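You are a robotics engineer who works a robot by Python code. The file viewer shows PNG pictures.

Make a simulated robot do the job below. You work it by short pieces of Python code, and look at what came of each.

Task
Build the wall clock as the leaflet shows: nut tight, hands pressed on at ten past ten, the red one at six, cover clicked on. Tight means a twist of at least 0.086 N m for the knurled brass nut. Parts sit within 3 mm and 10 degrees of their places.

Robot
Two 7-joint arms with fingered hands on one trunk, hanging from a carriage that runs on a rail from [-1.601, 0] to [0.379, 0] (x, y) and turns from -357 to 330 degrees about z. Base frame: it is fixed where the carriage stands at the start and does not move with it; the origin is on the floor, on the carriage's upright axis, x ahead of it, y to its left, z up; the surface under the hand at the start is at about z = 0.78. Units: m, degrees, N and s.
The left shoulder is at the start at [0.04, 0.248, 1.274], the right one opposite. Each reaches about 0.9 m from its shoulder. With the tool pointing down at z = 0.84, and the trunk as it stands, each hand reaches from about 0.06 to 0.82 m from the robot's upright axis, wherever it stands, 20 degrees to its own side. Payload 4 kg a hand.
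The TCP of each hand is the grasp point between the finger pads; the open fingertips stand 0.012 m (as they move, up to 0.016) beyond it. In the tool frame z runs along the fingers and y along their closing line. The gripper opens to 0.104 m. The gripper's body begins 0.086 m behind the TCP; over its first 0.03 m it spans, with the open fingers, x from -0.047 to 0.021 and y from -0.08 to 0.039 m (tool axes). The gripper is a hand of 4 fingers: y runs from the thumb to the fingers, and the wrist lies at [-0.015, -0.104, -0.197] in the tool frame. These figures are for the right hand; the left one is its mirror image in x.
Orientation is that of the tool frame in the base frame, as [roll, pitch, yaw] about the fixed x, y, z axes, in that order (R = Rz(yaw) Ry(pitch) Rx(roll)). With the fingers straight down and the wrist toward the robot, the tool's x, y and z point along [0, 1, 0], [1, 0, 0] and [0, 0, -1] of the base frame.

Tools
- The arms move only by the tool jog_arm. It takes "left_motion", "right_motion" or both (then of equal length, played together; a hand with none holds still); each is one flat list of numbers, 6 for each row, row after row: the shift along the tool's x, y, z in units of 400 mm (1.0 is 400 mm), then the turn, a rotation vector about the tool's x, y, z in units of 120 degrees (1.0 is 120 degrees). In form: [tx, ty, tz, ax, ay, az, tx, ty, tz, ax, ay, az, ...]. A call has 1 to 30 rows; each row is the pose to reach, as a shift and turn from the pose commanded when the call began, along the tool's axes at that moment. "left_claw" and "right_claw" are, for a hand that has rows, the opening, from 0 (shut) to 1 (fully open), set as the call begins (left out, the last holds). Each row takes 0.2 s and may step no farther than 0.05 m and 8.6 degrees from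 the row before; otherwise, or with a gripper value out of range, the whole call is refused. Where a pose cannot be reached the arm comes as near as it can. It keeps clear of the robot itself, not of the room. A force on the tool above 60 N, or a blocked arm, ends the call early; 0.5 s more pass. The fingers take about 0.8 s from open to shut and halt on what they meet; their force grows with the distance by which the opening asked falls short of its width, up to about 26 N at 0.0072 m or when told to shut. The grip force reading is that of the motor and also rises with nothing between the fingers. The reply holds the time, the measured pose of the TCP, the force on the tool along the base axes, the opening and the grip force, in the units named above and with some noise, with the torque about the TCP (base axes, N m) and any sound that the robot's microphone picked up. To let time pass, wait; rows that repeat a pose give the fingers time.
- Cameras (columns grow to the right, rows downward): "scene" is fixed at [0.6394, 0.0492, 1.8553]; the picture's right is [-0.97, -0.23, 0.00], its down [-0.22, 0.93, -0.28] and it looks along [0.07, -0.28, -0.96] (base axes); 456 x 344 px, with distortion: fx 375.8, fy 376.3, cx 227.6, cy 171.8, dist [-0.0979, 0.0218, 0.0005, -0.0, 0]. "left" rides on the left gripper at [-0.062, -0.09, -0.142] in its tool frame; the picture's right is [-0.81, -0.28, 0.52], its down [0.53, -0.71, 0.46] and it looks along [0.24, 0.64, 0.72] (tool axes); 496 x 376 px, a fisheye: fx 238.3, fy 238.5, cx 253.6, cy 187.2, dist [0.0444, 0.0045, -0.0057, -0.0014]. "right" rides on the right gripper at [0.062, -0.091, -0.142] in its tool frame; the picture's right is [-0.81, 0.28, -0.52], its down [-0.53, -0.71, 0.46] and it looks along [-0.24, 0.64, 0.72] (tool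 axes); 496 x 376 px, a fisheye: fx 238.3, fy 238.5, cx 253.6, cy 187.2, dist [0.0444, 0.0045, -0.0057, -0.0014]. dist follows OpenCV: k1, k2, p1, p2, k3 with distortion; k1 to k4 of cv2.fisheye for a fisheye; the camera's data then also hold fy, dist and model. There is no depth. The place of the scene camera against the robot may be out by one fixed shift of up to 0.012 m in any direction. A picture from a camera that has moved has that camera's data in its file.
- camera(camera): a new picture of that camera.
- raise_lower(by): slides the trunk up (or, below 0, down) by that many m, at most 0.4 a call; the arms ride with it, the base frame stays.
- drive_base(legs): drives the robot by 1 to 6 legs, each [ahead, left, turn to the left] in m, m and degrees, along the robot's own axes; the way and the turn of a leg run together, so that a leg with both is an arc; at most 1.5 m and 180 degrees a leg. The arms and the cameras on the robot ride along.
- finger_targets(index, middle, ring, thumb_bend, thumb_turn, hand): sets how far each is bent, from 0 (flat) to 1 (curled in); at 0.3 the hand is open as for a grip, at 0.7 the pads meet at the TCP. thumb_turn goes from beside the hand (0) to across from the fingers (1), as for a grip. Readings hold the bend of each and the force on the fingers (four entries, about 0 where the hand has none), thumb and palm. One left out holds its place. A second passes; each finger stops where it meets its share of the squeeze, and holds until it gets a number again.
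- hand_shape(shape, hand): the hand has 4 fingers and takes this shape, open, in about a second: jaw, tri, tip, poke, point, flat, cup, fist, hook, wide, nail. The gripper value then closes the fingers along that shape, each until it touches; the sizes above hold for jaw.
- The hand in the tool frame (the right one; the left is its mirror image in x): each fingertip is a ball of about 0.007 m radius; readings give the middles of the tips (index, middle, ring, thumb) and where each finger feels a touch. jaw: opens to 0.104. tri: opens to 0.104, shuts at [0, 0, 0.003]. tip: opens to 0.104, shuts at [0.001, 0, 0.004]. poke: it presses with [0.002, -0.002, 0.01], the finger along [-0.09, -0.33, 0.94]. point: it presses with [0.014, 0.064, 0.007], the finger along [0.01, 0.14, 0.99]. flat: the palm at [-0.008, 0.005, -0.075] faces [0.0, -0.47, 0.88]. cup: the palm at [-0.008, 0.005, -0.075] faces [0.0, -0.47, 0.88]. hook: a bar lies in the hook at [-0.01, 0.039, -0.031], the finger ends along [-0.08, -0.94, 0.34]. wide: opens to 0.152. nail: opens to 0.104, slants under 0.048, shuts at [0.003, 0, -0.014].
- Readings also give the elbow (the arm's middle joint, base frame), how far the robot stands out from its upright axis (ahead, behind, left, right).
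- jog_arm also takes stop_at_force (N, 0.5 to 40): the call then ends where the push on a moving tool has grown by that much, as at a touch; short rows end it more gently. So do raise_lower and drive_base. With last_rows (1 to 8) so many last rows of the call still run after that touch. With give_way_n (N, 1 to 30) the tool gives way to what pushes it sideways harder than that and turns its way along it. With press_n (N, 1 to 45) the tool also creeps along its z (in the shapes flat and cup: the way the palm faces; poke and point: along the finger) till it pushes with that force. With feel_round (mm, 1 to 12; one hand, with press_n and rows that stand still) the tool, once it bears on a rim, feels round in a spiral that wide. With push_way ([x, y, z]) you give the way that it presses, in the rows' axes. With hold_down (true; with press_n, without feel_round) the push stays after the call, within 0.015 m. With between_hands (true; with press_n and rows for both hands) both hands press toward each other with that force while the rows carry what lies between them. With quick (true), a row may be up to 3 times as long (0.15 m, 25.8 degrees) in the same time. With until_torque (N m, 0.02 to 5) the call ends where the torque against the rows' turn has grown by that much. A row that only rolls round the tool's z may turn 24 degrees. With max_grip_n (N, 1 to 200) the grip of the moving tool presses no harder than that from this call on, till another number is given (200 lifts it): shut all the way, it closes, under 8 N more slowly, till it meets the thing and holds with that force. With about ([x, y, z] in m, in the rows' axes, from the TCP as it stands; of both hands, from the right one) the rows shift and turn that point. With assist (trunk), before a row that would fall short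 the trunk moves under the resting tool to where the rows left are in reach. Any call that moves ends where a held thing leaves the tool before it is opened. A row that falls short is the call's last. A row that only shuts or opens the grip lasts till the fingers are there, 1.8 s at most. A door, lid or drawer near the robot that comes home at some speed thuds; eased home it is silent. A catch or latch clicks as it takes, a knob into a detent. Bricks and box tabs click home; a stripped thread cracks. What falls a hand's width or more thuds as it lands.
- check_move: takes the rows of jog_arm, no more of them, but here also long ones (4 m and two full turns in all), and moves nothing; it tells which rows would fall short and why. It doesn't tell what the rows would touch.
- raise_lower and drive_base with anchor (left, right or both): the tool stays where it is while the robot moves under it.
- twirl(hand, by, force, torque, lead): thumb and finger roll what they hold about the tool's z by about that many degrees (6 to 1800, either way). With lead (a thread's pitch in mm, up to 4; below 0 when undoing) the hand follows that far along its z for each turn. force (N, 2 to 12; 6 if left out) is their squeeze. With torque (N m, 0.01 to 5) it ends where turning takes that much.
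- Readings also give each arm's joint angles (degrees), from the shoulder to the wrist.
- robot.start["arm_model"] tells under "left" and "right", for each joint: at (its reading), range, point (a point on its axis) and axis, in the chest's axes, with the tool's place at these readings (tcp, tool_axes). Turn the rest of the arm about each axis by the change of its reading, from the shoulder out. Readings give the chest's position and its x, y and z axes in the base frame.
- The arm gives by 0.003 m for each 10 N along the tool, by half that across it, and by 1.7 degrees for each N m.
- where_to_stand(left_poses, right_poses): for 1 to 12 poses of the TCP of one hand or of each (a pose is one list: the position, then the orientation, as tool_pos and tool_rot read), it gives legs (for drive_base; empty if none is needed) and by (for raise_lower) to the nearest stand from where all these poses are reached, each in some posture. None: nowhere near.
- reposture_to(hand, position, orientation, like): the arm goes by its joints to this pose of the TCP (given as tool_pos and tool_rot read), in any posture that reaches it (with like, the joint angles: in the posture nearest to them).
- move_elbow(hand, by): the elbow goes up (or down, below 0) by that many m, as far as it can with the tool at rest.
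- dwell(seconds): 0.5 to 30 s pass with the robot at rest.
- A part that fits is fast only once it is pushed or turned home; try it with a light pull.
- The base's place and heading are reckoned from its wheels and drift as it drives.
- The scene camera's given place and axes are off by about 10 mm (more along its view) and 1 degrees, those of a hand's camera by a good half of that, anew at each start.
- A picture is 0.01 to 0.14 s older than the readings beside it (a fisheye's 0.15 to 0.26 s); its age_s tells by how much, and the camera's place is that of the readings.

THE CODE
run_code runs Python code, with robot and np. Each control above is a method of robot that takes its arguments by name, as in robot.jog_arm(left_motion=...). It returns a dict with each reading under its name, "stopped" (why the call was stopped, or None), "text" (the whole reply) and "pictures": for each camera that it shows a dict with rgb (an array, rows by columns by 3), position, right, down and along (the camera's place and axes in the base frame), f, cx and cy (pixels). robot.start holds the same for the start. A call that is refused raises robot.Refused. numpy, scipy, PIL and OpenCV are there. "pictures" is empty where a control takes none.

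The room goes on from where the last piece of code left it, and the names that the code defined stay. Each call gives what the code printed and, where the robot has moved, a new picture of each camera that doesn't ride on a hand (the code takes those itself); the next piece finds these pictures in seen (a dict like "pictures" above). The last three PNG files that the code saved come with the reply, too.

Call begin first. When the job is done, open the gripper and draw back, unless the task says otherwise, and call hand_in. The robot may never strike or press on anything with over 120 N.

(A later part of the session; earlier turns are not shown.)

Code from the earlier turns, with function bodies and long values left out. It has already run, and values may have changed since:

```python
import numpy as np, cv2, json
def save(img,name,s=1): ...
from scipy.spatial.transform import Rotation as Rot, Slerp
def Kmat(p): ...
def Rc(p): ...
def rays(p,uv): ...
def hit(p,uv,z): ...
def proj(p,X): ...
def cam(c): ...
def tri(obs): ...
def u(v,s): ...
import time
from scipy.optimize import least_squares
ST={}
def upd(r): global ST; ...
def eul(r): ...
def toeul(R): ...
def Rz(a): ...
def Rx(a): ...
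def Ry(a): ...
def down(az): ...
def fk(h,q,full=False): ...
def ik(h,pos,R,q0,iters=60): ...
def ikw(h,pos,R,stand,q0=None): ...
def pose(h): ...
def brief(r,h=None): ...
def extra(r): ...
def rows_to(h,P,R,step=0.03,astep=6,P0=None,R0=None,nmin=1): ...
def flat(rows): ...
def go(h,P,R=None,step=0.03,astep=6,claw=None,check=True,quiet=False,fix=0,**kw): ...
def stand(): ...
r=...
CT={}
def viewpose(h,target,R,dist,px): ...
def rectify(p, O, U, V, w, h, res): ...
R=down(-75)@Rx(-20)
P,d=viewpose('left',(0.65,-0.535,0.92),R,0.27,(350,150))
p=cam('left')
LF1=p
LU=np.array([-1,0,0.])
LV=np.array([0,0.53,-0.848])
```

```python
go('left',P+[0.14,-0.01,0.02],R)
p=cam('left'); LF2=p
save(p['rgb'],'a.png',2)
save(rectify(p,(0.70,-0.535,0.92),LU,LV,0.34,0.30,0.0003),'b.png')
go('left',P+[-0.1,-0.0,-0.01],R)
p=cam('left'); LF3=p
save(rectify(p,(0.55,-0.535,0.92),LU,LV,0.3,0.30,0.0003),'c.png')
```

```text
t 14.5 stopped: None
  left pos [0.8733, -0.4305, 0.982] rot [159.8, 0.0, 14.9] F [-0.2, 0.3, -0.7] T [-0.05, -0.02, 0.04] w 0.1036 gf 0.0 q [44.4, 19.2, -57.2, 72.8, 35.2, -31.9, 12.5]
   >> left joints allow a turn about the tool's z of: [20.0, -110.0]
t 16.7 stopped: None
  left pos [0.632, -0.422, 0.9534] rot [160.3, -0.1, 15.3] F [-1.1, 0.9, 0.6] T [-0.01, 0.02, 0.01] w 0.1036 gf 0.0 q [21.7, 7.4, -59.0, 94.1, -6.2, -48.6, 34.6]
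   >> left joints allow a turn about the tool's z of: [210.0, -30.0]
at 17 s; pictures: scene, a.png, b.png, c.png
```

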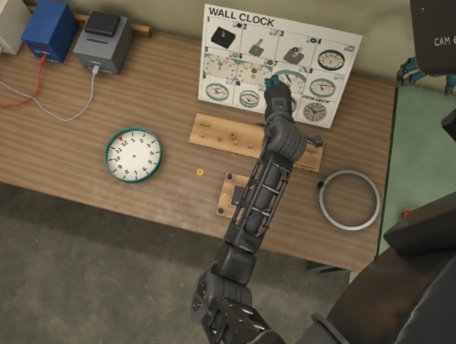

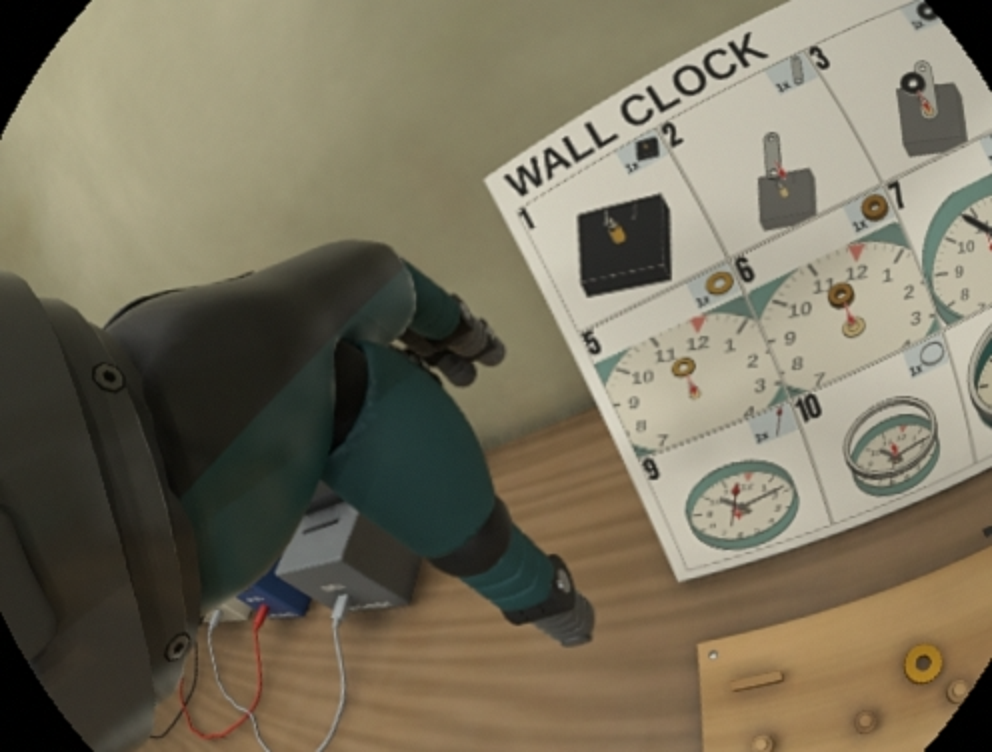

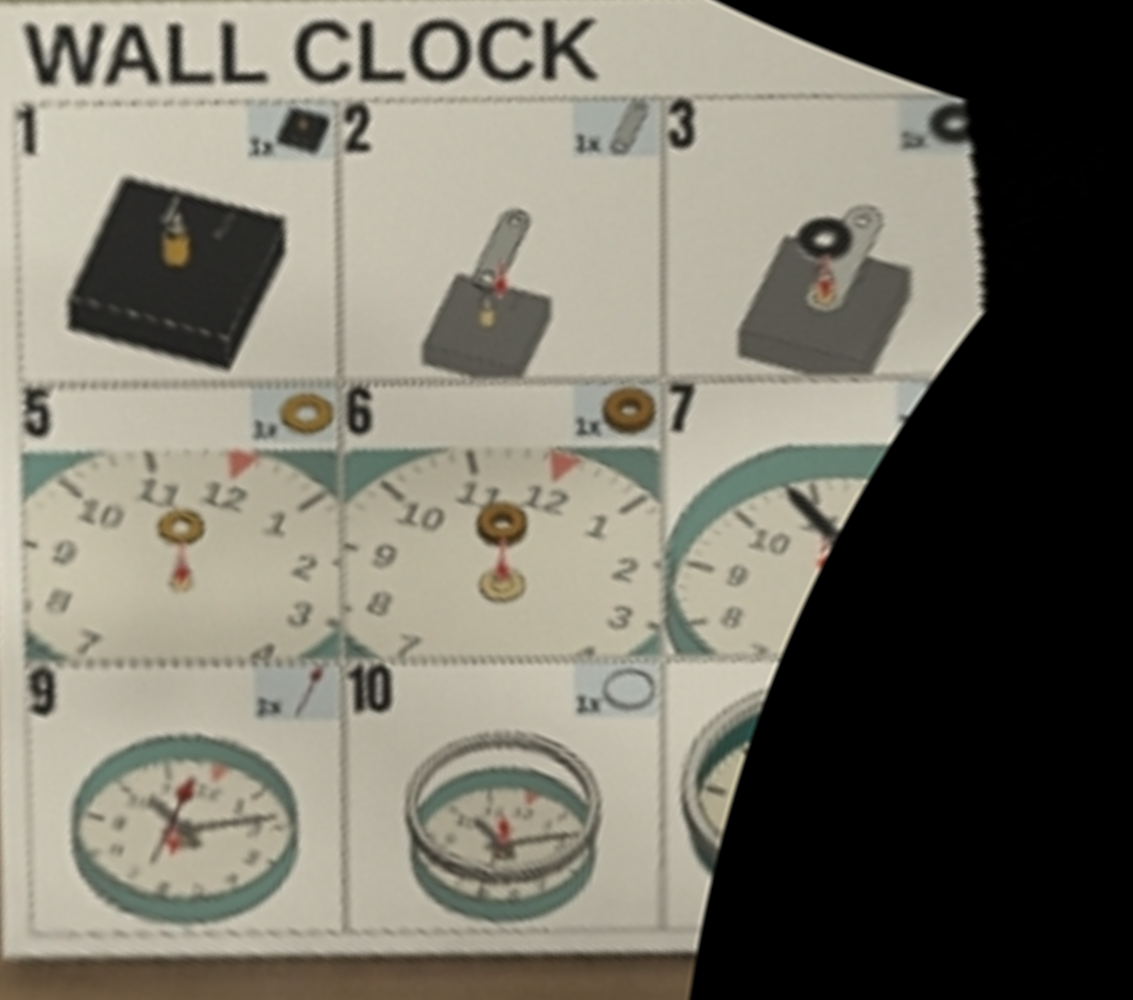

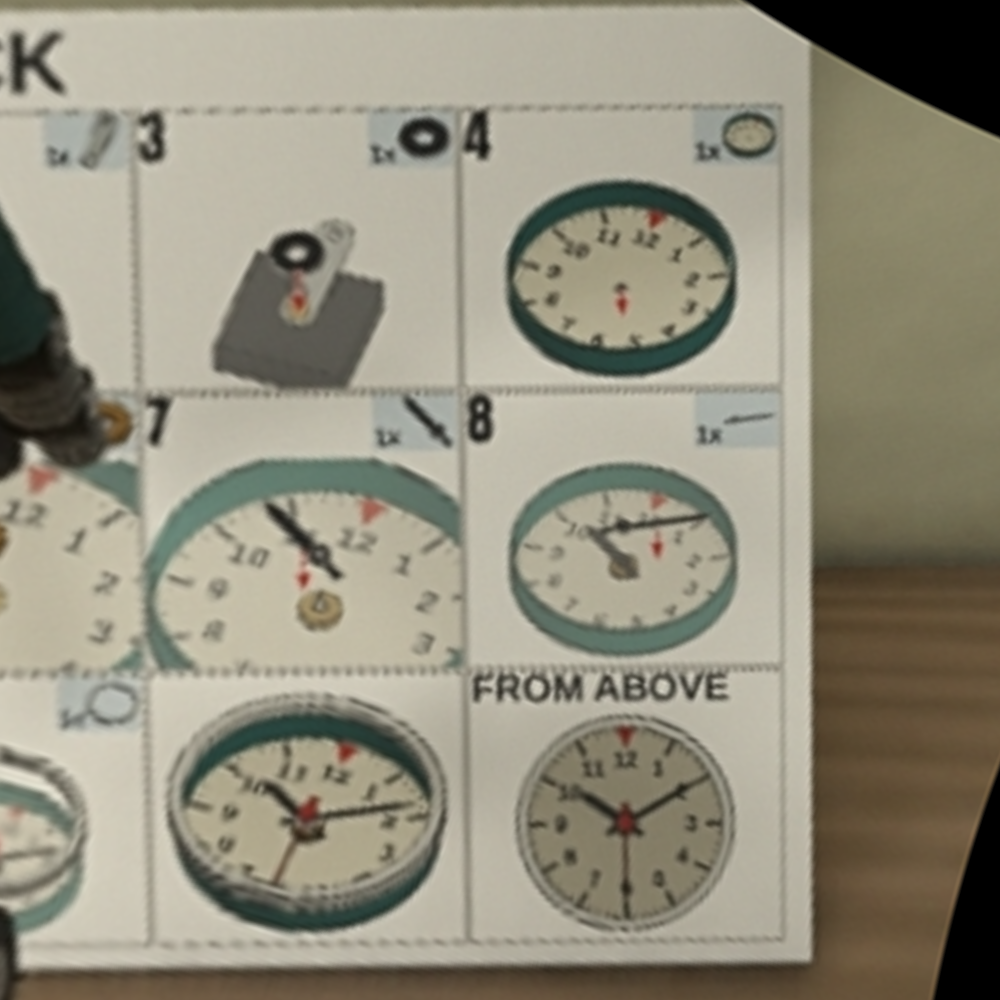

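```python
PIC={}
def top(p,c,w,h=None,res=0.0003):
    # view from above, as seen by somebody facing the wall (-y up, +x to the left)
    return rectify(p,c,(-1,0,0),(0,1,0),w,h or w,res)
def snap(name,h='left'):
    p=cam(h); p['tool']=pose(h); p['hand']=h; PIC[name]=p; return p
R=down(-70)
P,d=viewpose('left',(0.57,-0.38,0.79),R,0.24,(380,230)); print(P)
go('left',P+[0,0,0.03],R,quiet=True); go('left',P,R)
p=snap('s1'); save(p['rgb'],'a.png',2); save(top(p,(0.57,-0.37,0.795),0.3,0.22,0.00025),'b.png')
P,d=viewpose('left',(0.652,-0.196,0.81),R,0.22,(380,230)); print(P)
go('left',P,R)
p=snap('s2'); save(p['rgb'],'c.png',2)
```

```text
[ 0.6587 -0.3687  0.8753]
t 18.6 stopped: None
  left pos [0.6585, -0.3669, 0.8743] rot [179.8, 0.2, 20.1] F [-0.2, 0.8, 0.8] T [0.01, -0.02, -0.01] w 0.1036 gf 0.1 q [23.2, 8.5, -58.1, 87.4, 6.0, -60.0, 31.1]
   >> left joints allow a turn about the tool's z of: [120.0, -40.0]
[ 0.7407 -0.1909  0.8763]
t 20.4 stopped: None
  left pos [0.7423, -0.193, 0.879] rot [-179.9, 0.2, 19.5] F [0.3, 0.6, -0.3] T [0.02, 0.01, 0.02] w 0.1036 gf 0.2 q [11.5, 39.4, -50.2, 111.7, 17.7, -53.5, 27.1]
   >> left joints allow a turn about the tool's z of: [210.0, -120.0]
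at 20 s; pictures: scene, a.png, b.png, c.png
```

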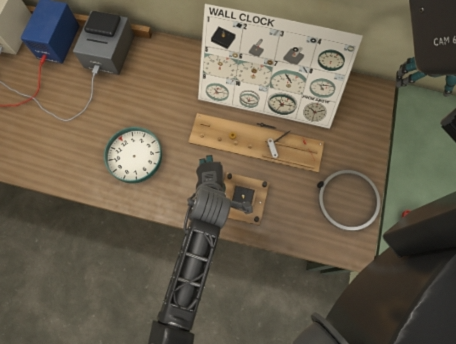

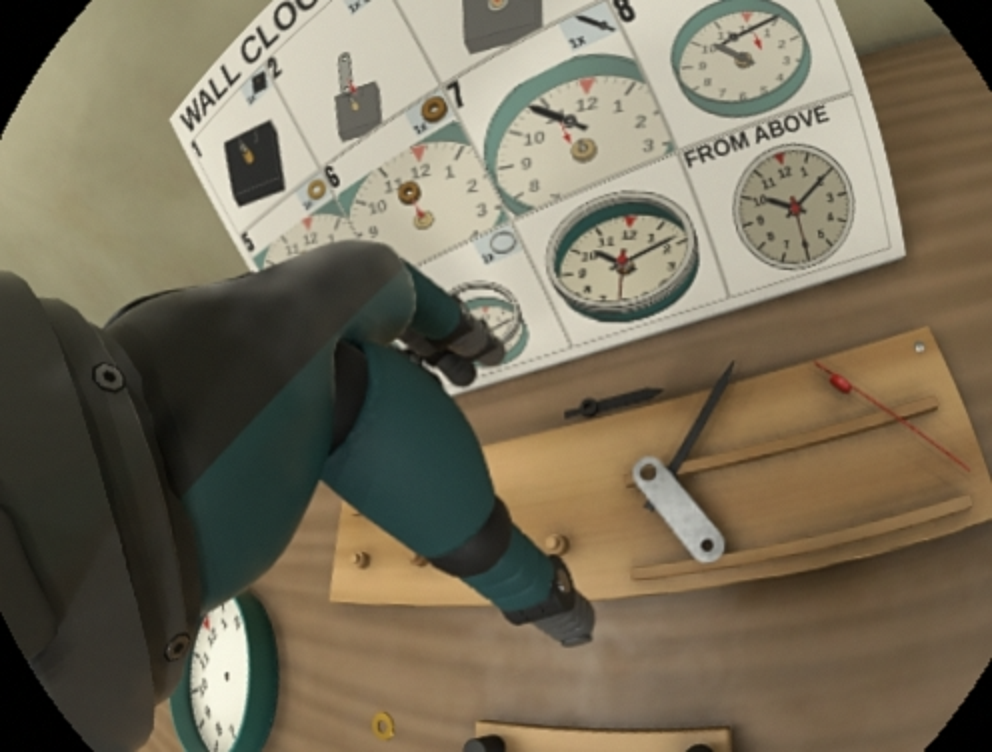

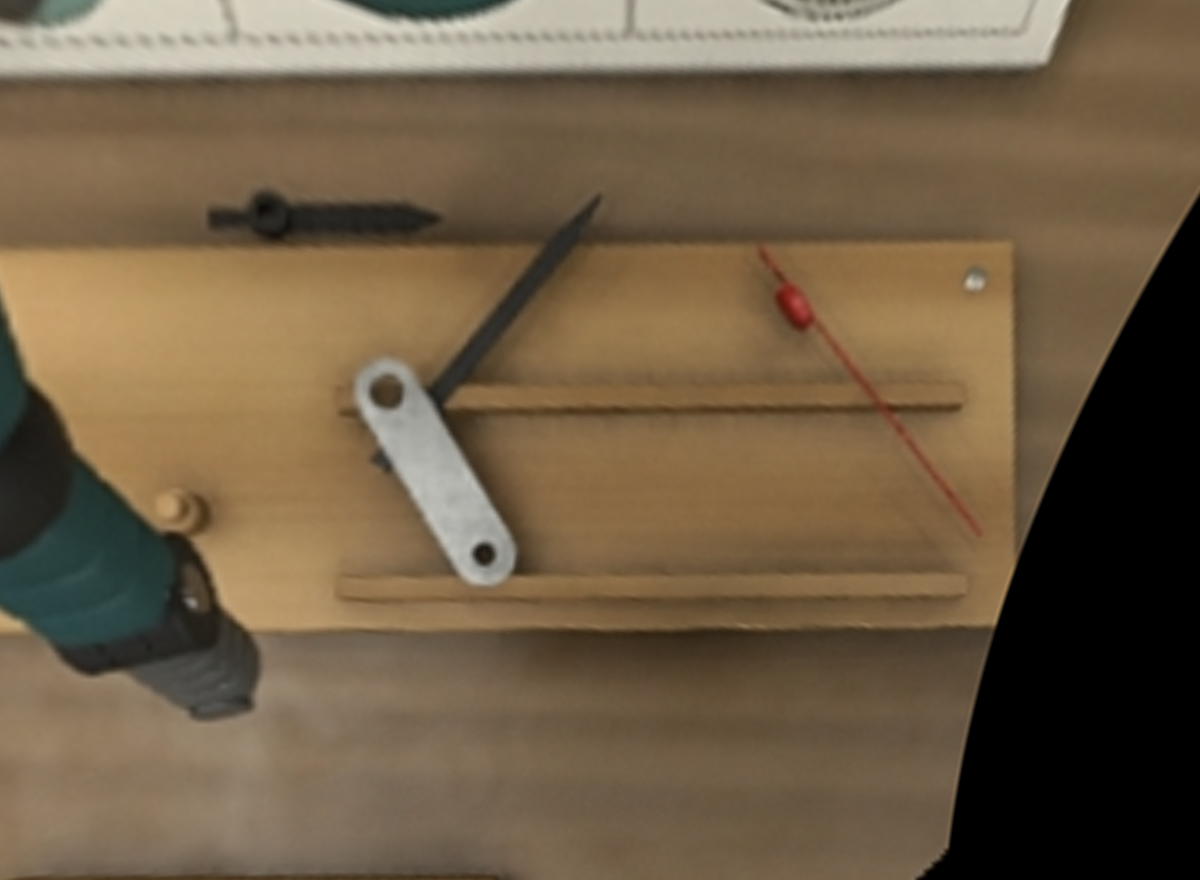

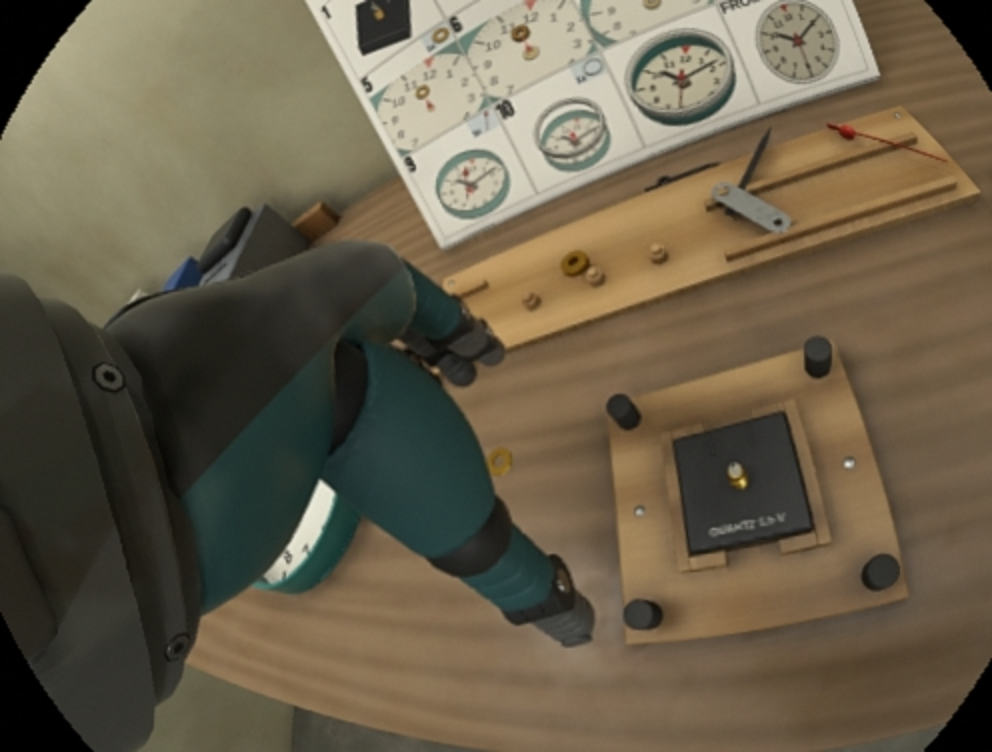

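```python
def handpts(h):
    s=1 if h=='right' else -1
    pts=[[0.006,0.07,0.012],[-0.035,0.07,0.012],[0,-0.068,0.012],[0.024,0.074,-0.05],[-0.047,0.074,-0.05],[0.024,-0.08,-0.09],[-0.047,-0.08,-0.09],[0.075,-0.1,-0.13],[0.075,-0.075,-0.13],[-0.015,-0.15,-0.16],[-0.06,-0.12,-0.17],[0.03,-0.12,-0.17]]
    return np.array(pts)*[s,1,1]
def clear(h,P,R):
    X=handpts(h)@R.T+P
    d=(X-[0.65,-0.46,0.80])@np.array([0,0.848,0.53])
    m=(X[:,0]>0.40)&(X[:,0]<0.90)
    return round(float(X[:,2].min()-0.79),3), round(float(d[m].min()),3) if m.any() else 1
def view(name,target,R,dist,px=(380,230),h='left',lift=0.0):
    P,d=viewpose(h,target,R,dist,px)
    c=clear(h,P,R)
    q,e,m,el=ikw(h,P,R,stand(),ST[h+'_joint angles'])
    print(name,P,c,round(e,4),round(m))
    if c[0]<0.02 or c[1]<0.025 or e>0.002: print('skip'); return None
    if lift:
        P0,R0=pose(h); go(h,P0+[0,0,lift],R0,quiet=True); go(h,P+[0,0,lift],R,quiet=True)
    go(h,P,R,quiet=True); upd(robot.dwell(seconds=0.5))
    return snap(name,h)
J=(0.652,-0.196,0.81)
view('s3',J,down(-20),0.22)
view('s4',J,down(-120),0.22)
view('s5',J,down(-170),0.23)
view('s6',(0.6,-0.37,0.79),down(-140),0.23)
view('s7',(0.53,-0.39,0.79),down(-100),0.21)
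view('s8',(0.58,-0.39,0.79),down(-40),0.22)
def mosaic(ims,name,cols=3,s=1):
    h=max(i.shape[0] for i in ims); w=max(i.shape[1] for i in ims); n=len(ims); rws=(n+cols-1)//cols
    M=np.zeros((rws*h,cols*w,3),np.uint8)
    for k,i in enumerate(ims): M[k//cols*h:k//cols*h+i.shape[0],k%cols*w:k%cols*w+i.shape[1]]=i
    save(M,name,s)
mosaic([PIC[k]['rgb'] for k in ['s3','s4','s5','s6','s7','s8'] if k in PIC],'a.png')
mosaic([top(PIC[k],(0.652,-0.196,0.815),0.16,res=0.00025) for k in ['s2','s3','s4','s5'] if k in PIC],'b.png',2)
mosaic([top(PIC[k],(0.565,-0.385,0.80),0.2,0.14,res=0.00028) for k in ['s1','s6','s7','s8'] if k in PIC],'c.png',2)
```

```text
s3 [ 0.7051 -0.1248  0.8763] (0.074, 0.293) 0.0 24
s4 [ 0.7129 -0.2607  0.8763] (0.074, 0.137) 0.0 52
s5 [ 0.6447 -0.2848  0.8858] (0.084, 0.148) 0.0 40
s6 [ 0.638  -0.4505  0.8658] (0.064, -0.024) 0.0 11
skip
s7 [ 0.6078 -0.4326  0.8468] (0.045, -0.022) 0.0 24
skip
s8 [ 0.6543 -0.3412  0.8563] (0.054, 0.082) 0.0 27
at 35 s; pictures: scene, a.png, b.png, c.png
```

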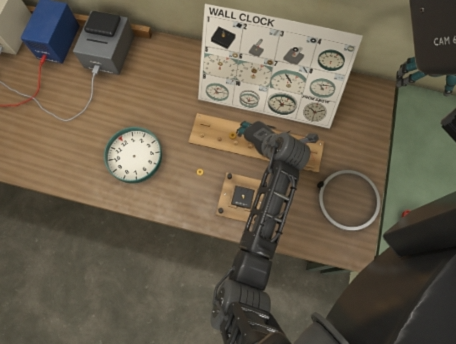

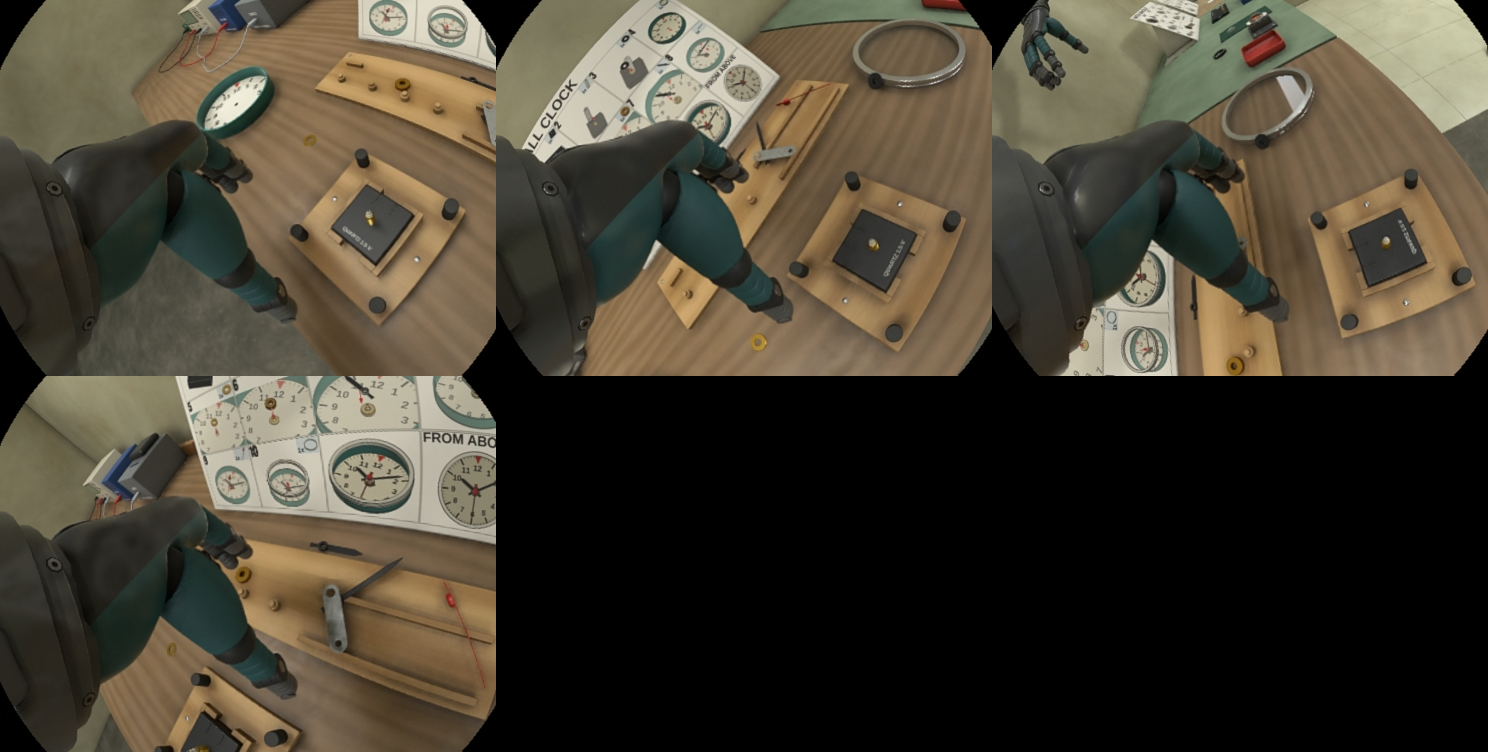

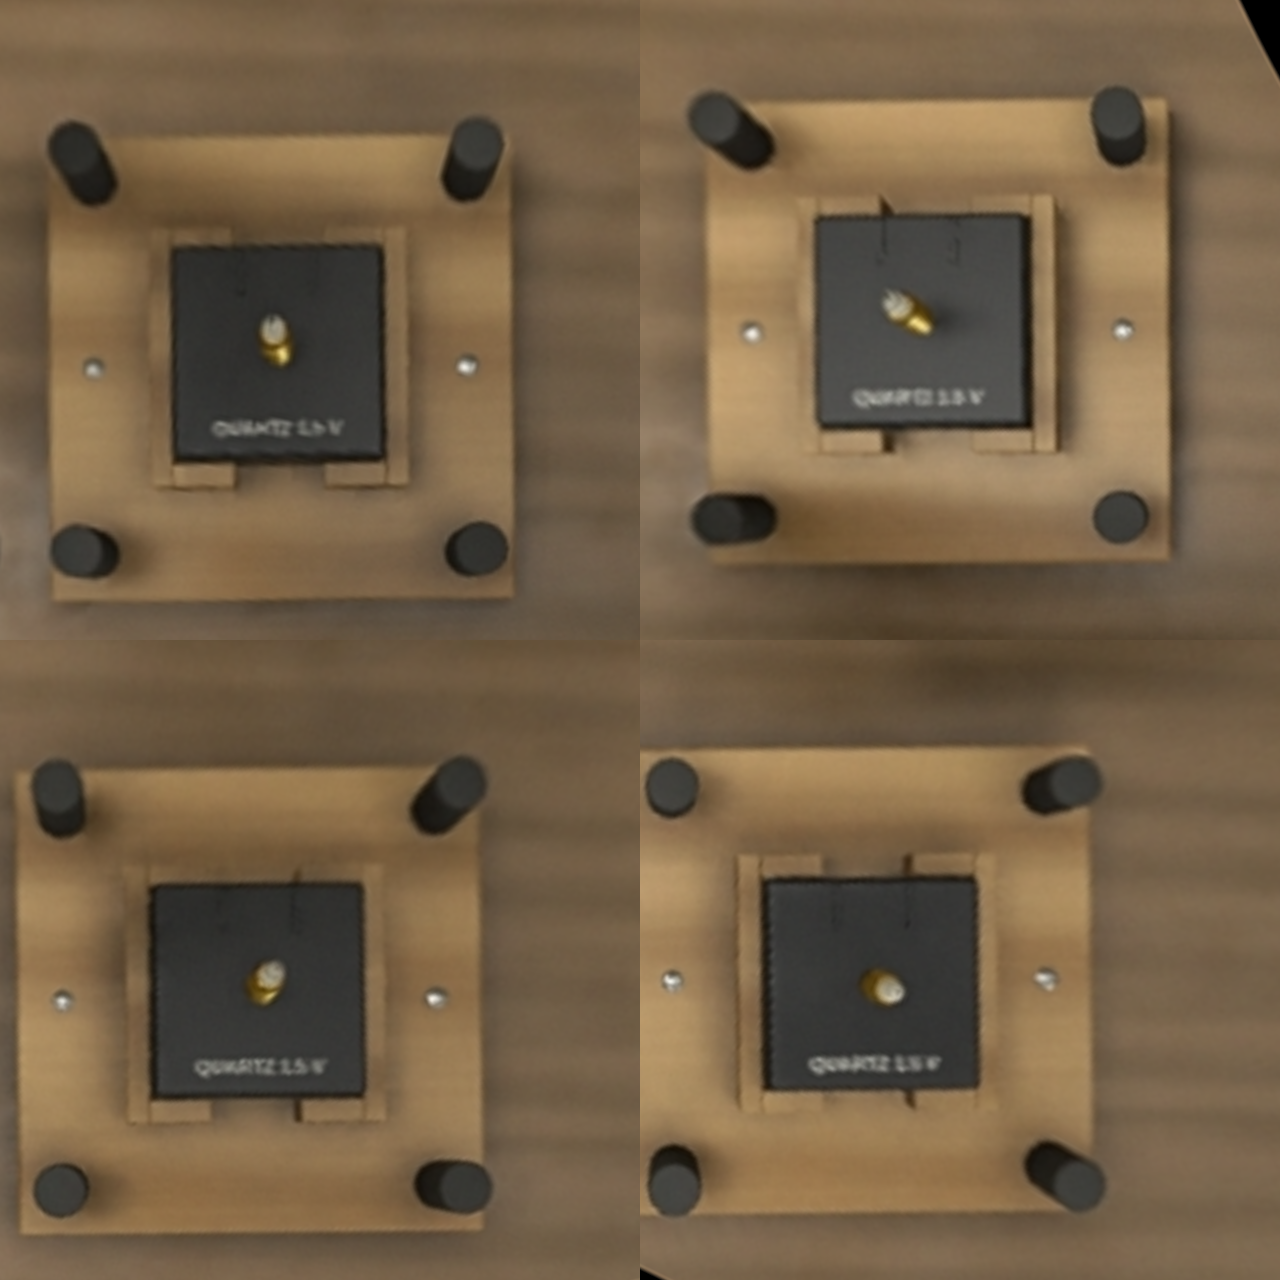

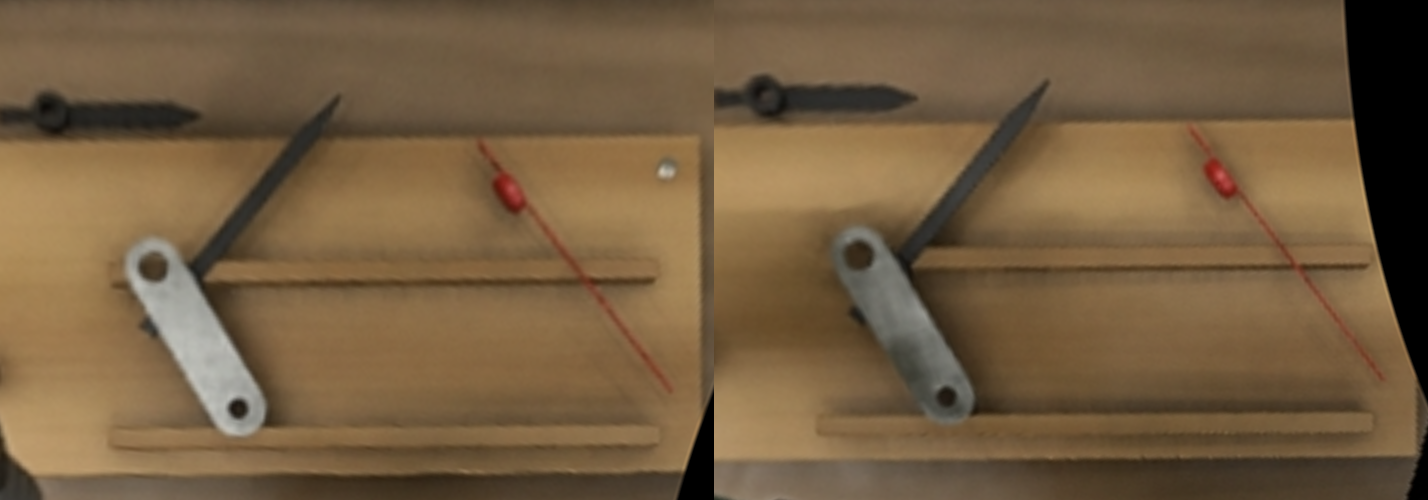

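```python
t0=time.time()
A=[]
for i in range(8):
    r=upd(robot.dwell(seconds=0.5)); A.append(r['left_tool_pos']+r['left_tool_rot']+r['left_contact_force']+r['left_ft_torque'])
print(np.array(A)); print(time.time()-t0)
```

```text
[[   0.6555   -0.3391    0.8564 -179.9       0.2      49.8      -0.1       1.1       0.2       0.01      0.01      0.01  ]
 [   0.6555   -0.3391    0.8564 -179.9       0.2      49.8      -0.3      -0.4       0.2      -0.01     -0.01      0.    ]
 [   0.6555   -0.3391    0.8564 -179.9       0.2      49.8       0.3       0.        0.2       0.01     -0.03      0.02  ]
 [   0.6554   -0.3391    0.8564 -179.9       0.2      49.8       0.        0.2      -0.2       0.03      0.       -0.02  ]
 [   0.6554   -0.3391    0.8564 -179.9       0.2      49.8      -0.6       0.3       0.2       0.01     -0.02      0.    ]
 [   0.6555   -0.3391    0.8564 -179.9       0.2      49.8      -0.7      -0.1      -1.4      -0.02      0.02      0.01  ]
 [   0.6555   -0.3391    0.8564 -179.9       0.2      49.8      -0.5      -1.2       0.5      -0.01      0.05      0.03  ]
 [   0.6554   -0.3391    0.8564 -179.9       0.2      49.8       0.1       0.4       0.2      -0.03     -0.02     -0.01  ]]
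2.0451748371124268
at 40 s; pictures: scene
```

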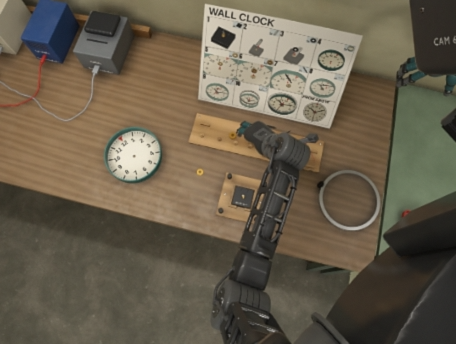

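```python
import copy
MOUNT={h:(CT[h][0].copy(),CT[h][1].copy()) for h in CT}   # corrected mounts
CORR={'left':np.zeros(6),'right':np.zeros(6)}  # correction in the camera frame: shift, rotvec
def corr(p,c=None,h=None):
    if c is None: c=CORR[h or p['hand']]
    raw=p.get('raw') or (np.array(p['position']),Rc(p))
    q=dict(p); q['raw']=raw
    R=raw[1]@Rot.from_rotvec(c[3:]).as_matrix()
    q['position']=raw[0]+raw[1]@c[:3]; q['right'],q['down'],q['along']=R.T
    return q
for k,p in [('LF1',LF1),('LF2',LF2),('LF3',LF3)]:
    p['hand']='left'; PIC[k]=p
man={'s2':[(94,369),(467,366),(73,147),(478,143),(78,550),(481,547)],
's3':[(751-640,332),(1123-640,329),(715-640,115),(1117-640,110),(716-640,518),(1121-640,517)],
's4':[(62,1000-640),(436,998-640),(58,786-640),(461,781-640),(60,1189-640),(466,1187-640)],
's5':[(32,340),(406,338),(32,146),(438,140),(35,550),(440,545)]}
def topxy(px,c,w,h=None,res=0.0003):
    h=h or w
    return np.array([c[0]-((px[0]+.5)*res-w/2),c[1]+((px[1]+.5)*res-h/2),c[2]])
OBS=[] # (view, landmark, uv)
LM={}
for k,l in man.items():
    for i,px in enumerate(l):
        X=topxy(px,(0.652,-0.196,0.815),0.16,res=0.00025)
        OBS.append((k,'j%d'%i,proj(PIC[k],X)[0])); LM['j%d'%i]=X
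def BA(OBS,LM,hands=('left',),posn=False,loss='soft_l1'):
    names=sorted({o[1] for o in OBS}); idx={n:i for i,n in enumerate(names)}
    views=sorted({o[0] for o in OBS})
    by={v:([idx[o[1]] for o in OBS if o[0]==v],np.array([o[2] for o in OBS if o[0]==v])) for v in views}
    nh=6*len(hands)
    x0=np.r_[np.concatenate([CORR[h] for h in hands]),np.array([LM[n] for n in names]).ravel()]
    def f(x,det=False):
        X=x[nh:].reshape(-1,3); out=[]
        for v in views:
            h=PIC[v]['hand']; c=x[6*hands.index(h):6*hands.index(h)+6] if h in hands else CORR[h]
            out.append((proj(corr(PIC[v],c),X[by[v][0]])-by[v][1]))
        if det: return dict(zip(views,out))
        pr=np.concatenate([np.r_[x[6*i:6*i+3]/0.01,x[6*i+3:6*i+6]/0.02]*0.3 for i in range(len(hands))])
        return np.r_[np.concatenate(out).ravel(),pr]
    s=least_squares(f,x0,loss=loss,f_scale=0.5,x_scale=0.01)
    for i,h in enumerate(hands): CORR[h]=s.x[6*i:6*i+6]
    for n in names: LM[n]=s.x[nh:].reshape(-1,3)[idx[n]]
    d=f(s.x,True)
    cov=np.linalg.inv(s.jac.T@s.jac)
    print('corr',{h:(CORR[h][:3]*1000,np.degrees(CORR[h][3:])) for h in hands},'sd(1px)',np.sqrt(np.diag(cov))[:nh]*1000)
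    for v in views: print(v,len(d[v]),'mean',d[v].mean(0).round(2),'rms',np.sqrt((d[v]**2).mean()).round(2))
    return d
BA(OBS,LM)
print(LM)
```

```text
corr {'left': (array([-11.3807, -11.1581,  -6.6601]), array([ 0.4291, -0.5467, -0.274 ]))} sd(1px) [20.4024 16.9858 28.9286 40.0834 35.0839 50.7274]
s2 6 mean [-0.62 -2.13] rms 1.61
s3 6 mean [0.24 0.33] rms 0.36
s4 6 mean [0.32 1.47] rms 1.1
s5 6 mean [-0.11 -0.29] rms 0.28
{'j0': array([ 0.7146, -0.1943,  0.8293]), 'j1': array([ 0.6204, -0.1951,  0.8302]), 'j2': array([ 0.715 , -0.2411,  0.8458]), 'j3': array([ 0.6208, -0.2425,  0.8466]), 'j4': array([ 0.7138, -0.1473,  0.8459]), 'j5': array([ 0.6197, -0.1483,  0.8462])}
at 40 s; pictures: none, as the robot has not moved
```

```python
P0,R0=pose('left'); go('left',P0+[0.03,0.06,0.06],R0,quiet=True)
specs=[(-70,0,0,0.23,(380,230)),(-70,-30,0,0.26,(330,150)),(-40,-35,15,0.26,(340,200)),(-100,-30,-20,0.27,(340,150)),(-70,20,0,0.25,(360,260)),(-110,15,20,0.25,(380,200)),(-50,10,-25,0.25,(330,200)),(-140,-25,0,0.26,(300,130)),(-80,0,25,0.26,(400,170))]
for i,(az,a,b,dist,px) in enumerate(specs):
    view('c%d'%i,J,down(az)@Rx(a)@Ry(b),dist,px)
mosaic([PIC['c%d'%i]['rgb'] for i in range(9) if 'c%d'%i in PIC],'a.png')
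```

```text
c0 [ 0.7407 -0.1878  0.8858] (0.084, 0.212) 0.0 30
c1 [ 0.7042 -0.0787  0.8236] (-0.011, 0.294) 0.0 29
skip
c2 [ 0.616  -0.1073  0.8752] (0.037, 0.317) 0.0 36
c3 [ 0.7809 -0.1382  0.7993] (-0.035, 0.216) 0.0 57
skip
c4 [ 0.7266 -0.2365  0.8935] (0.068, 0.169) 0.0 35
c5 [ 0.7084 -0.2418  0.9223] (0.101, 0.176) 0.0 34
c6 [ 0.703  -0.1217  0.8577] (0.03, 0.257) 0.0 29
c7 [ 0.7802 -0.1852  0.7992] (-0.03, 0.182) 0.0 38
skip
c8 [ 0.7389 -0.1609  0.9413] (0.138, 0.263) 0.0 17
at 58 s; pictures: scene, a.png
```

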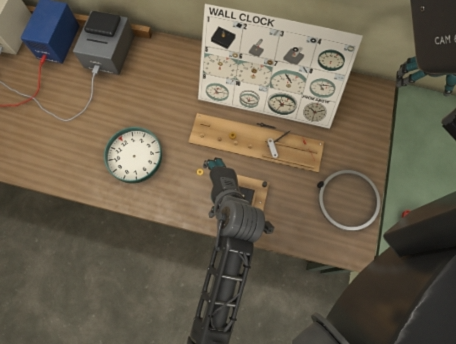

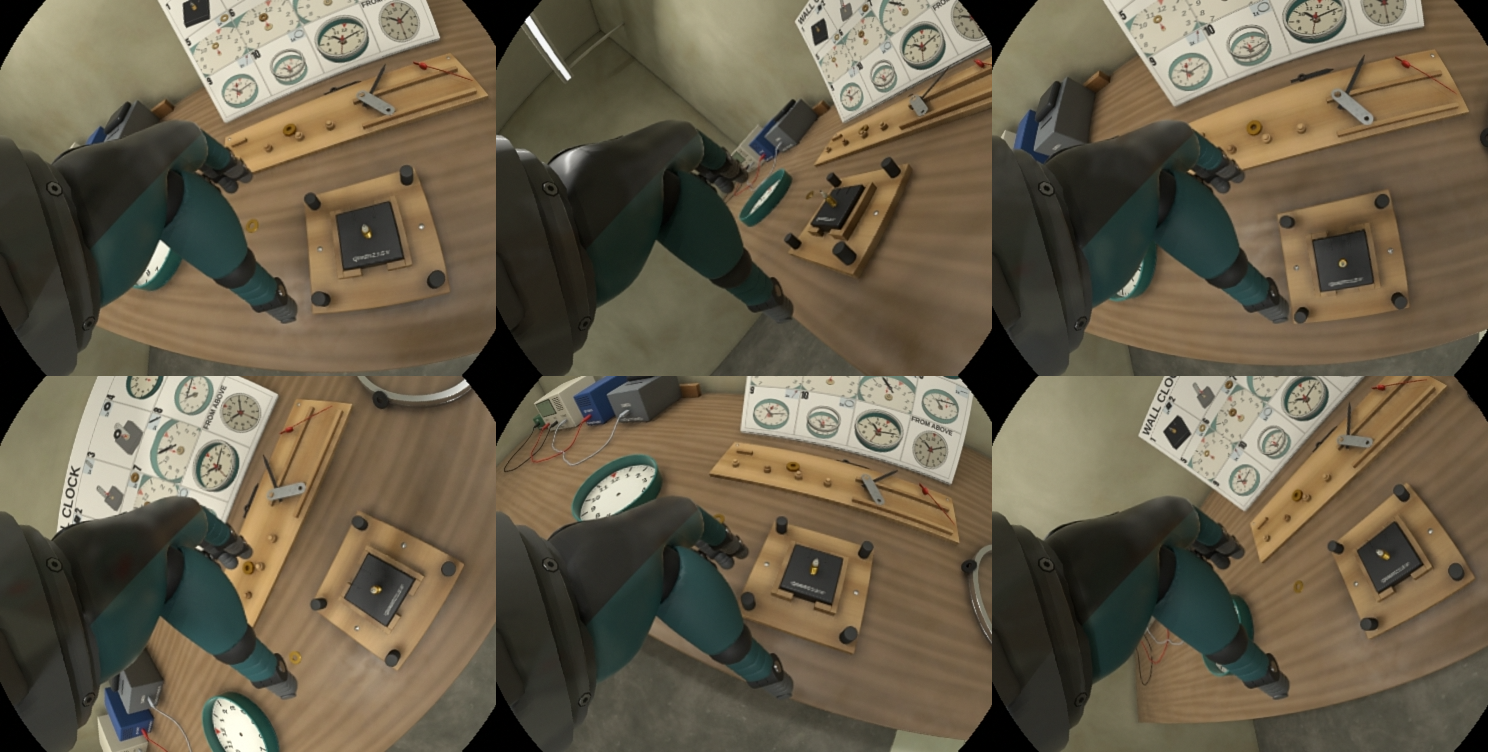

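```python
def mkmask(poly):
    m=np.zeros((376,496),np.uint8); cv2.circle(m,(254,187),262,255,-1)
    cv2.fillPoly(m,[(np.array(poly)/2).astype(np.int32)],0)
    m[:2]=0;m[-2:]=0;m[:,:2]=0;m[:,-2:]=0
    return cv2.erode(m,np.ones((5,5),np.uint8))
polyL=[(0,265),(110,320),(260,270),(340,235),(395,242),(470,300),(510,345),(505,370),(470,392),(455,392),(505,490),(560,550),(598,620),(595,650),(555,648),(500,620),(430,560),(325,490),(290,560),(205,620),(200,690),(155,752),(0,752)]
MASK={'left':mkmask(polyL),'right':mkmask([(1014-x if x>0 else 992,y) for x,y in polyL]+[])}
def patch(p,X,U,V,w,res):
    im=rectify(p,X,U,V,w,w,res)
    q=dict(p); q['rgb']=MASK[p['hand']]
    mk=rectify(q,X,U,V,w,w,res*4)
    return cv2.cvtColor(im,cv2.COLOR_RGB2GRAY).astype(np.float32),mk.min()>200
def subpix(c):
    _,mx,_,(x,y)=cv2.minMaxLoc(c)
    if x==0 or y==0 or x==c.shape[1]-1 or y==c.shape[0]-1: return None,0
    dx=0.5*(c[y,x-1]-c[y,x+1])/(c[y,x-1]-2*c[y,x]+c[y,x+1]); dy=0.5*(c[y-1,x]-c[y+1,x])/(c[y-1,x]-2*c[y,x]+c[y+1,x])
    return np.array([x+dx-(c.shape[1]-1)/2,y+dy-(c.shape[0]-1)/2]),mx
def track(name,X,U,V,w,views,margin,res=0.0005,thr=0.8,ref=None):
    U=np.array(U,float);V=np.array(V,float); n=np.cross(U,V); cand=[]
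    for v in views:
        p=corr(PIC[v]); d=X-p['position']; D=np.linalg.norm(d); cs=abs(d@n)/D
        if cs<0.45: continue
        t,ok=patch(p,X,U,V,w,res)
        if ok: cand.append((D/cs,v,p,t))
    if len(cand)<3: return []
    cand.sort(key=lambda a:a[0])
    rf=[c for c in cand if c[1]==ref]; rf=rf[0] if rf else cand[0]
    T=cv2.GaussianBlur(rf[3],(0,0),1.2); out=[]
    if T.std()<8: return []
    for _,v,p,t in cand:
        S,ok=patch(p,X,U,V,w+2*margin,res)
        o,mx=subpix(cv2.matchTemplate(cv2.GaussianBlur(S,(0,0),1.2),T,cv2.TM_CCOEFF_NORMED))
        if mx>thr: out.append((v,name,proj(p,X+o[0]*res*U+o[1]*res*V)[0]))
    return out if len(out)>=3 else []
CORR['left']=np.zeros(6)
CV=['s3','s4','s5','s8','c0','c2','c4','c5','c6','c8']
TU=(-1,0,0);TV=(0,1,0)
LM={}; SPEC={}
for i in range(8):
    for j in range(5):
        n='l%d%d'%(i,j); LM[n]=np.array([0.65,-0.535,0.92])+LU*(-0.175+0.05*i)+LV*(-0.075+0.045*j); SPEC[n]=(LU,LV,0.044)
for i,(dx,dy) in enumerate([(1,-1),(-1,-1),(1,1),(-1,1)]):
    LM['p%d'%i]=np.array([0.664+dx*0.0475,-0.195+dy*0.0475,0.826]); SPEC['p%d'%i]=(TU,TV,0.015)
LM['txt']=np.array([0.664,-0.176,0.82]); SPEC['txt']=(TU,TV,0.022)
OBS=[]
for n in LM:
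    if n[0]=='l': OBS+=track(n,LM[n],*SPEC[n],CV,0.014)
print(len(OBS))
for k,l in man.items():
    if k=='s2': continue
    for i,px in enumerate(l):
        X=topxy(px,(0.652,-0.196,0.815),0.16,res=0.00025)
        OBS.append((k,'j%d'%i,proj(PIC[k],X)[0])); LM['j%d'%i]=X
d=BA(OBS,LM)
print({k:v for k,v in LM.items() if k[0]=='j'})
mosaic([top(corr(PIC[k]),(0.664,-0.196,0.82),0.14,res=0.0004) for k in CV],'b.png',4)
```

```text
86
corr {'left': (array([-2.1999,  0.0192,  3.9046]), array([ 0.3507, -0.3951,  0.4433]))} sd(1px) [1.1584 1.2193 1.3532 3.7935 2.4774 2.007 ]
c0 14 mean [ 0.72 -0.07] rms 0.55
c2 14 mean [-0.23  0.15] rms 0.26
c4 8 mean [-0.17  0.46] rms 0.37
c5 6 mean [-0.32  0.08] rms 0.27
c6 12 mean [-0.33 -0.16] rms 0.3
c8 13 mean [ 0.15 -0.1 ] rms 0.17
s3 7 mean [ 0.15 -0.27] rms 0.37
s4 10 mean [0.23 0.67] rms 0.57
s5 7 mean [-0.62 -0.27] rms 0.54
s8 13 mean [ 0.09 -0.19] rms 0.25
{'j0': array([ 0.7197, -0.1948,  0.795 ]), 'j1': array([ 0.6178, -0.1948,  0.795 ]), 'j2': array([ 0.7193, -0.2457,  0.8124]), 'j3': array([ 0.6178, -0.2458,  0.8134]), 'j4': array([ 0.7192, -0.1444,  0.8135]), 'j5': array([ 0.6175, -0.1442,  0.8122])}
at 58 s; pictures: b.png
```

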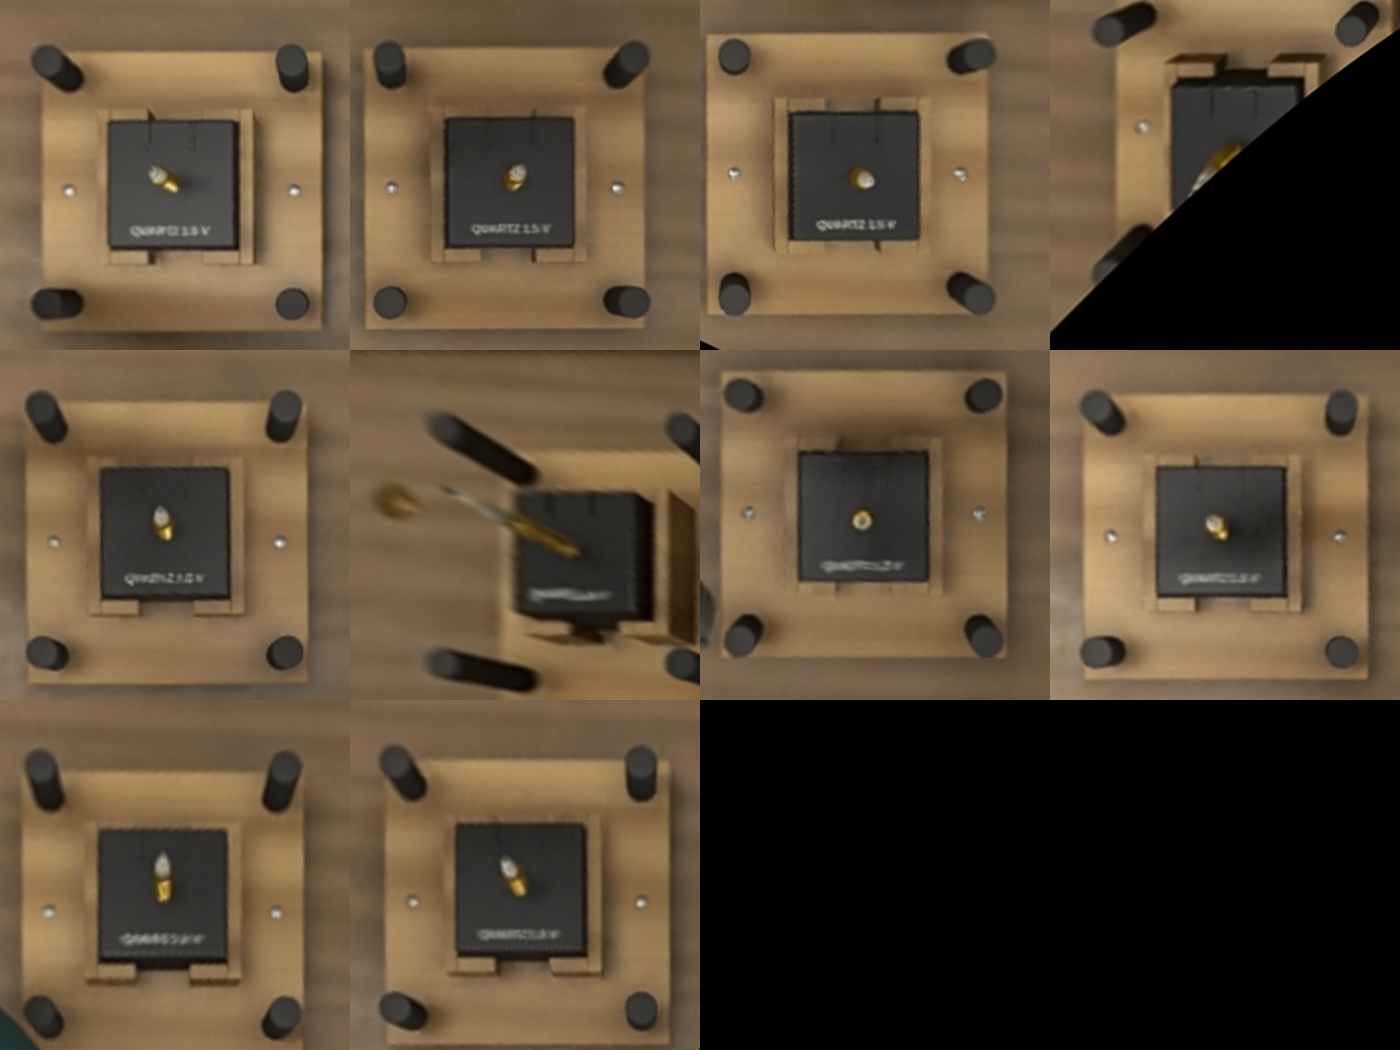

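```python
JC=np.array([0.6686,-0.195,0.809])
for i,(dx,dy) in enumerate([(1,-1),(-1,-1),(1,1),(-1,1)]):
    LM['p%d'%i]=np.array([JC[0]+dx*0.0508,JC[1]+dy*0.0508,0.813]); SPEC['p%d'%i]=(TU,TV,0.018)
    LM['m%d'%i]=np.array([JC[0]+dx*0.028,JC[1]+dy*0.028,0.809]); SPEC['m%d'%i]=(TU,TV,0.012)
LM['txt']=np.array([JC[0],-0.175,0.809]); SPEC['txt']=(TU,TV,0.012)
SPEC['j0']=(TU,TV,0.008);SPEC['j1']=(TU,TV,0.008)
LM['bs']=np.array([0.475,-0.425,0.792]);
for it in range(2):
    OBS=[]
    for n in SPEC:
        if n[0]=='l': OBS+=track(n,LM[n],*SPEC[n],CV,0.008)
        elif n[0] in 'jt': OBS+=track(n,LM[n],*SPEC[n],CV,0.004,res=0.00025,thr=0.7)
    for k,l in man.items():
        if k=='s2': continue
        for i,px in enumerate(l):
            if i<2: continue
            X=topxy(px,(0.652,-0.196,0.815),0.16,res=0.00025)
            OBS.append((k,'j%d'%i,proj(PIC[k],X)[0]))
    print(len(OBS)); d=BA(OBS,LM)
print({k:v for k,v in LM.items() if k[0] in 'jt'})
mosaic([top(corr(PIC[k]),JC,0.07,res=0.0002) for k in CV if k!='s8'],'b.png',3)
```

```text
129
corr {'left': (array([-2.4037,  0.6808,  3.4416]), array([ 0.3445, -0.3645,  0.4834]))} sd(1px) [0.9614 0.8715 1.0103 2.9357 2.5269 1.8186]
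c0 19 mean [0.58 0.18] rms 0.6
c2 15 mean [-0.38  0.12] rms 0.31
c4 11 mean [0.04 0.75] rms 0.63
c5 9 mean [-0.13  0.02] rms 0.21
c6 16 mean [-0.51 -0.1 ] rms 0.53
c8 16 mean [ 0.23 -0.14] rms 0.23
s3 8 mean [ 0.2  -0.52] rms 0.51
s4 11 mean [0.15 0.59] rms 0.55
s5 9 mean [-0.65 -0.23] rms 0.58
s8 15 mean [ 0.05 -0.32] rms 0.25
131
corr {'left': (array([-2.5815,  0.7051,  3.2771]), array([ 0.3255, -0.3531,  0.4802]))} sd(1px) [0.9119 0.8759 0.8876 2.8668 2.5738 1.7904]
c0 19 mean [0.6  0.15] rms 0.58
c2 16 mean [-0.43  0.17] rms 0.38
c4 11 mean [0.03 0.64] rms 0.52
c5 9 mean [-0.11 -0.03] rms 0.22
c6 16 mean [-0.53 -0.11] rms 0.56
c8 16 mean [ 0.23 -0.12] rms 0.25
s3 8 mean [ 0.28 -0.55] rms 0.56
s4 11 mean [0.15 0.57] rms 0.55
s5 9 mean [-0.65 -0.2 ] rms 0.6
s8 16 mean [ 0.05 -0.32] rms 0.26
{'txt': array([ 0.6712, -0.1745,  0.8086]), 'j0': array([ 0.722 , -0.1953,  0.7908]), 'j1': array([ 0.6176, -0.1971,  0.7905]), 'j2': array([ 0.7204, -0.2465,  0.8094]), 'j3': array([ 0.6173, -0.2466,  0.8103]), 'j4': array([ 0.7203, -0.1436,  0.8105]), 'j5': array([ 0.617 , -0.1433,  0.8091])}
at 58 s; pictures: b.png
```

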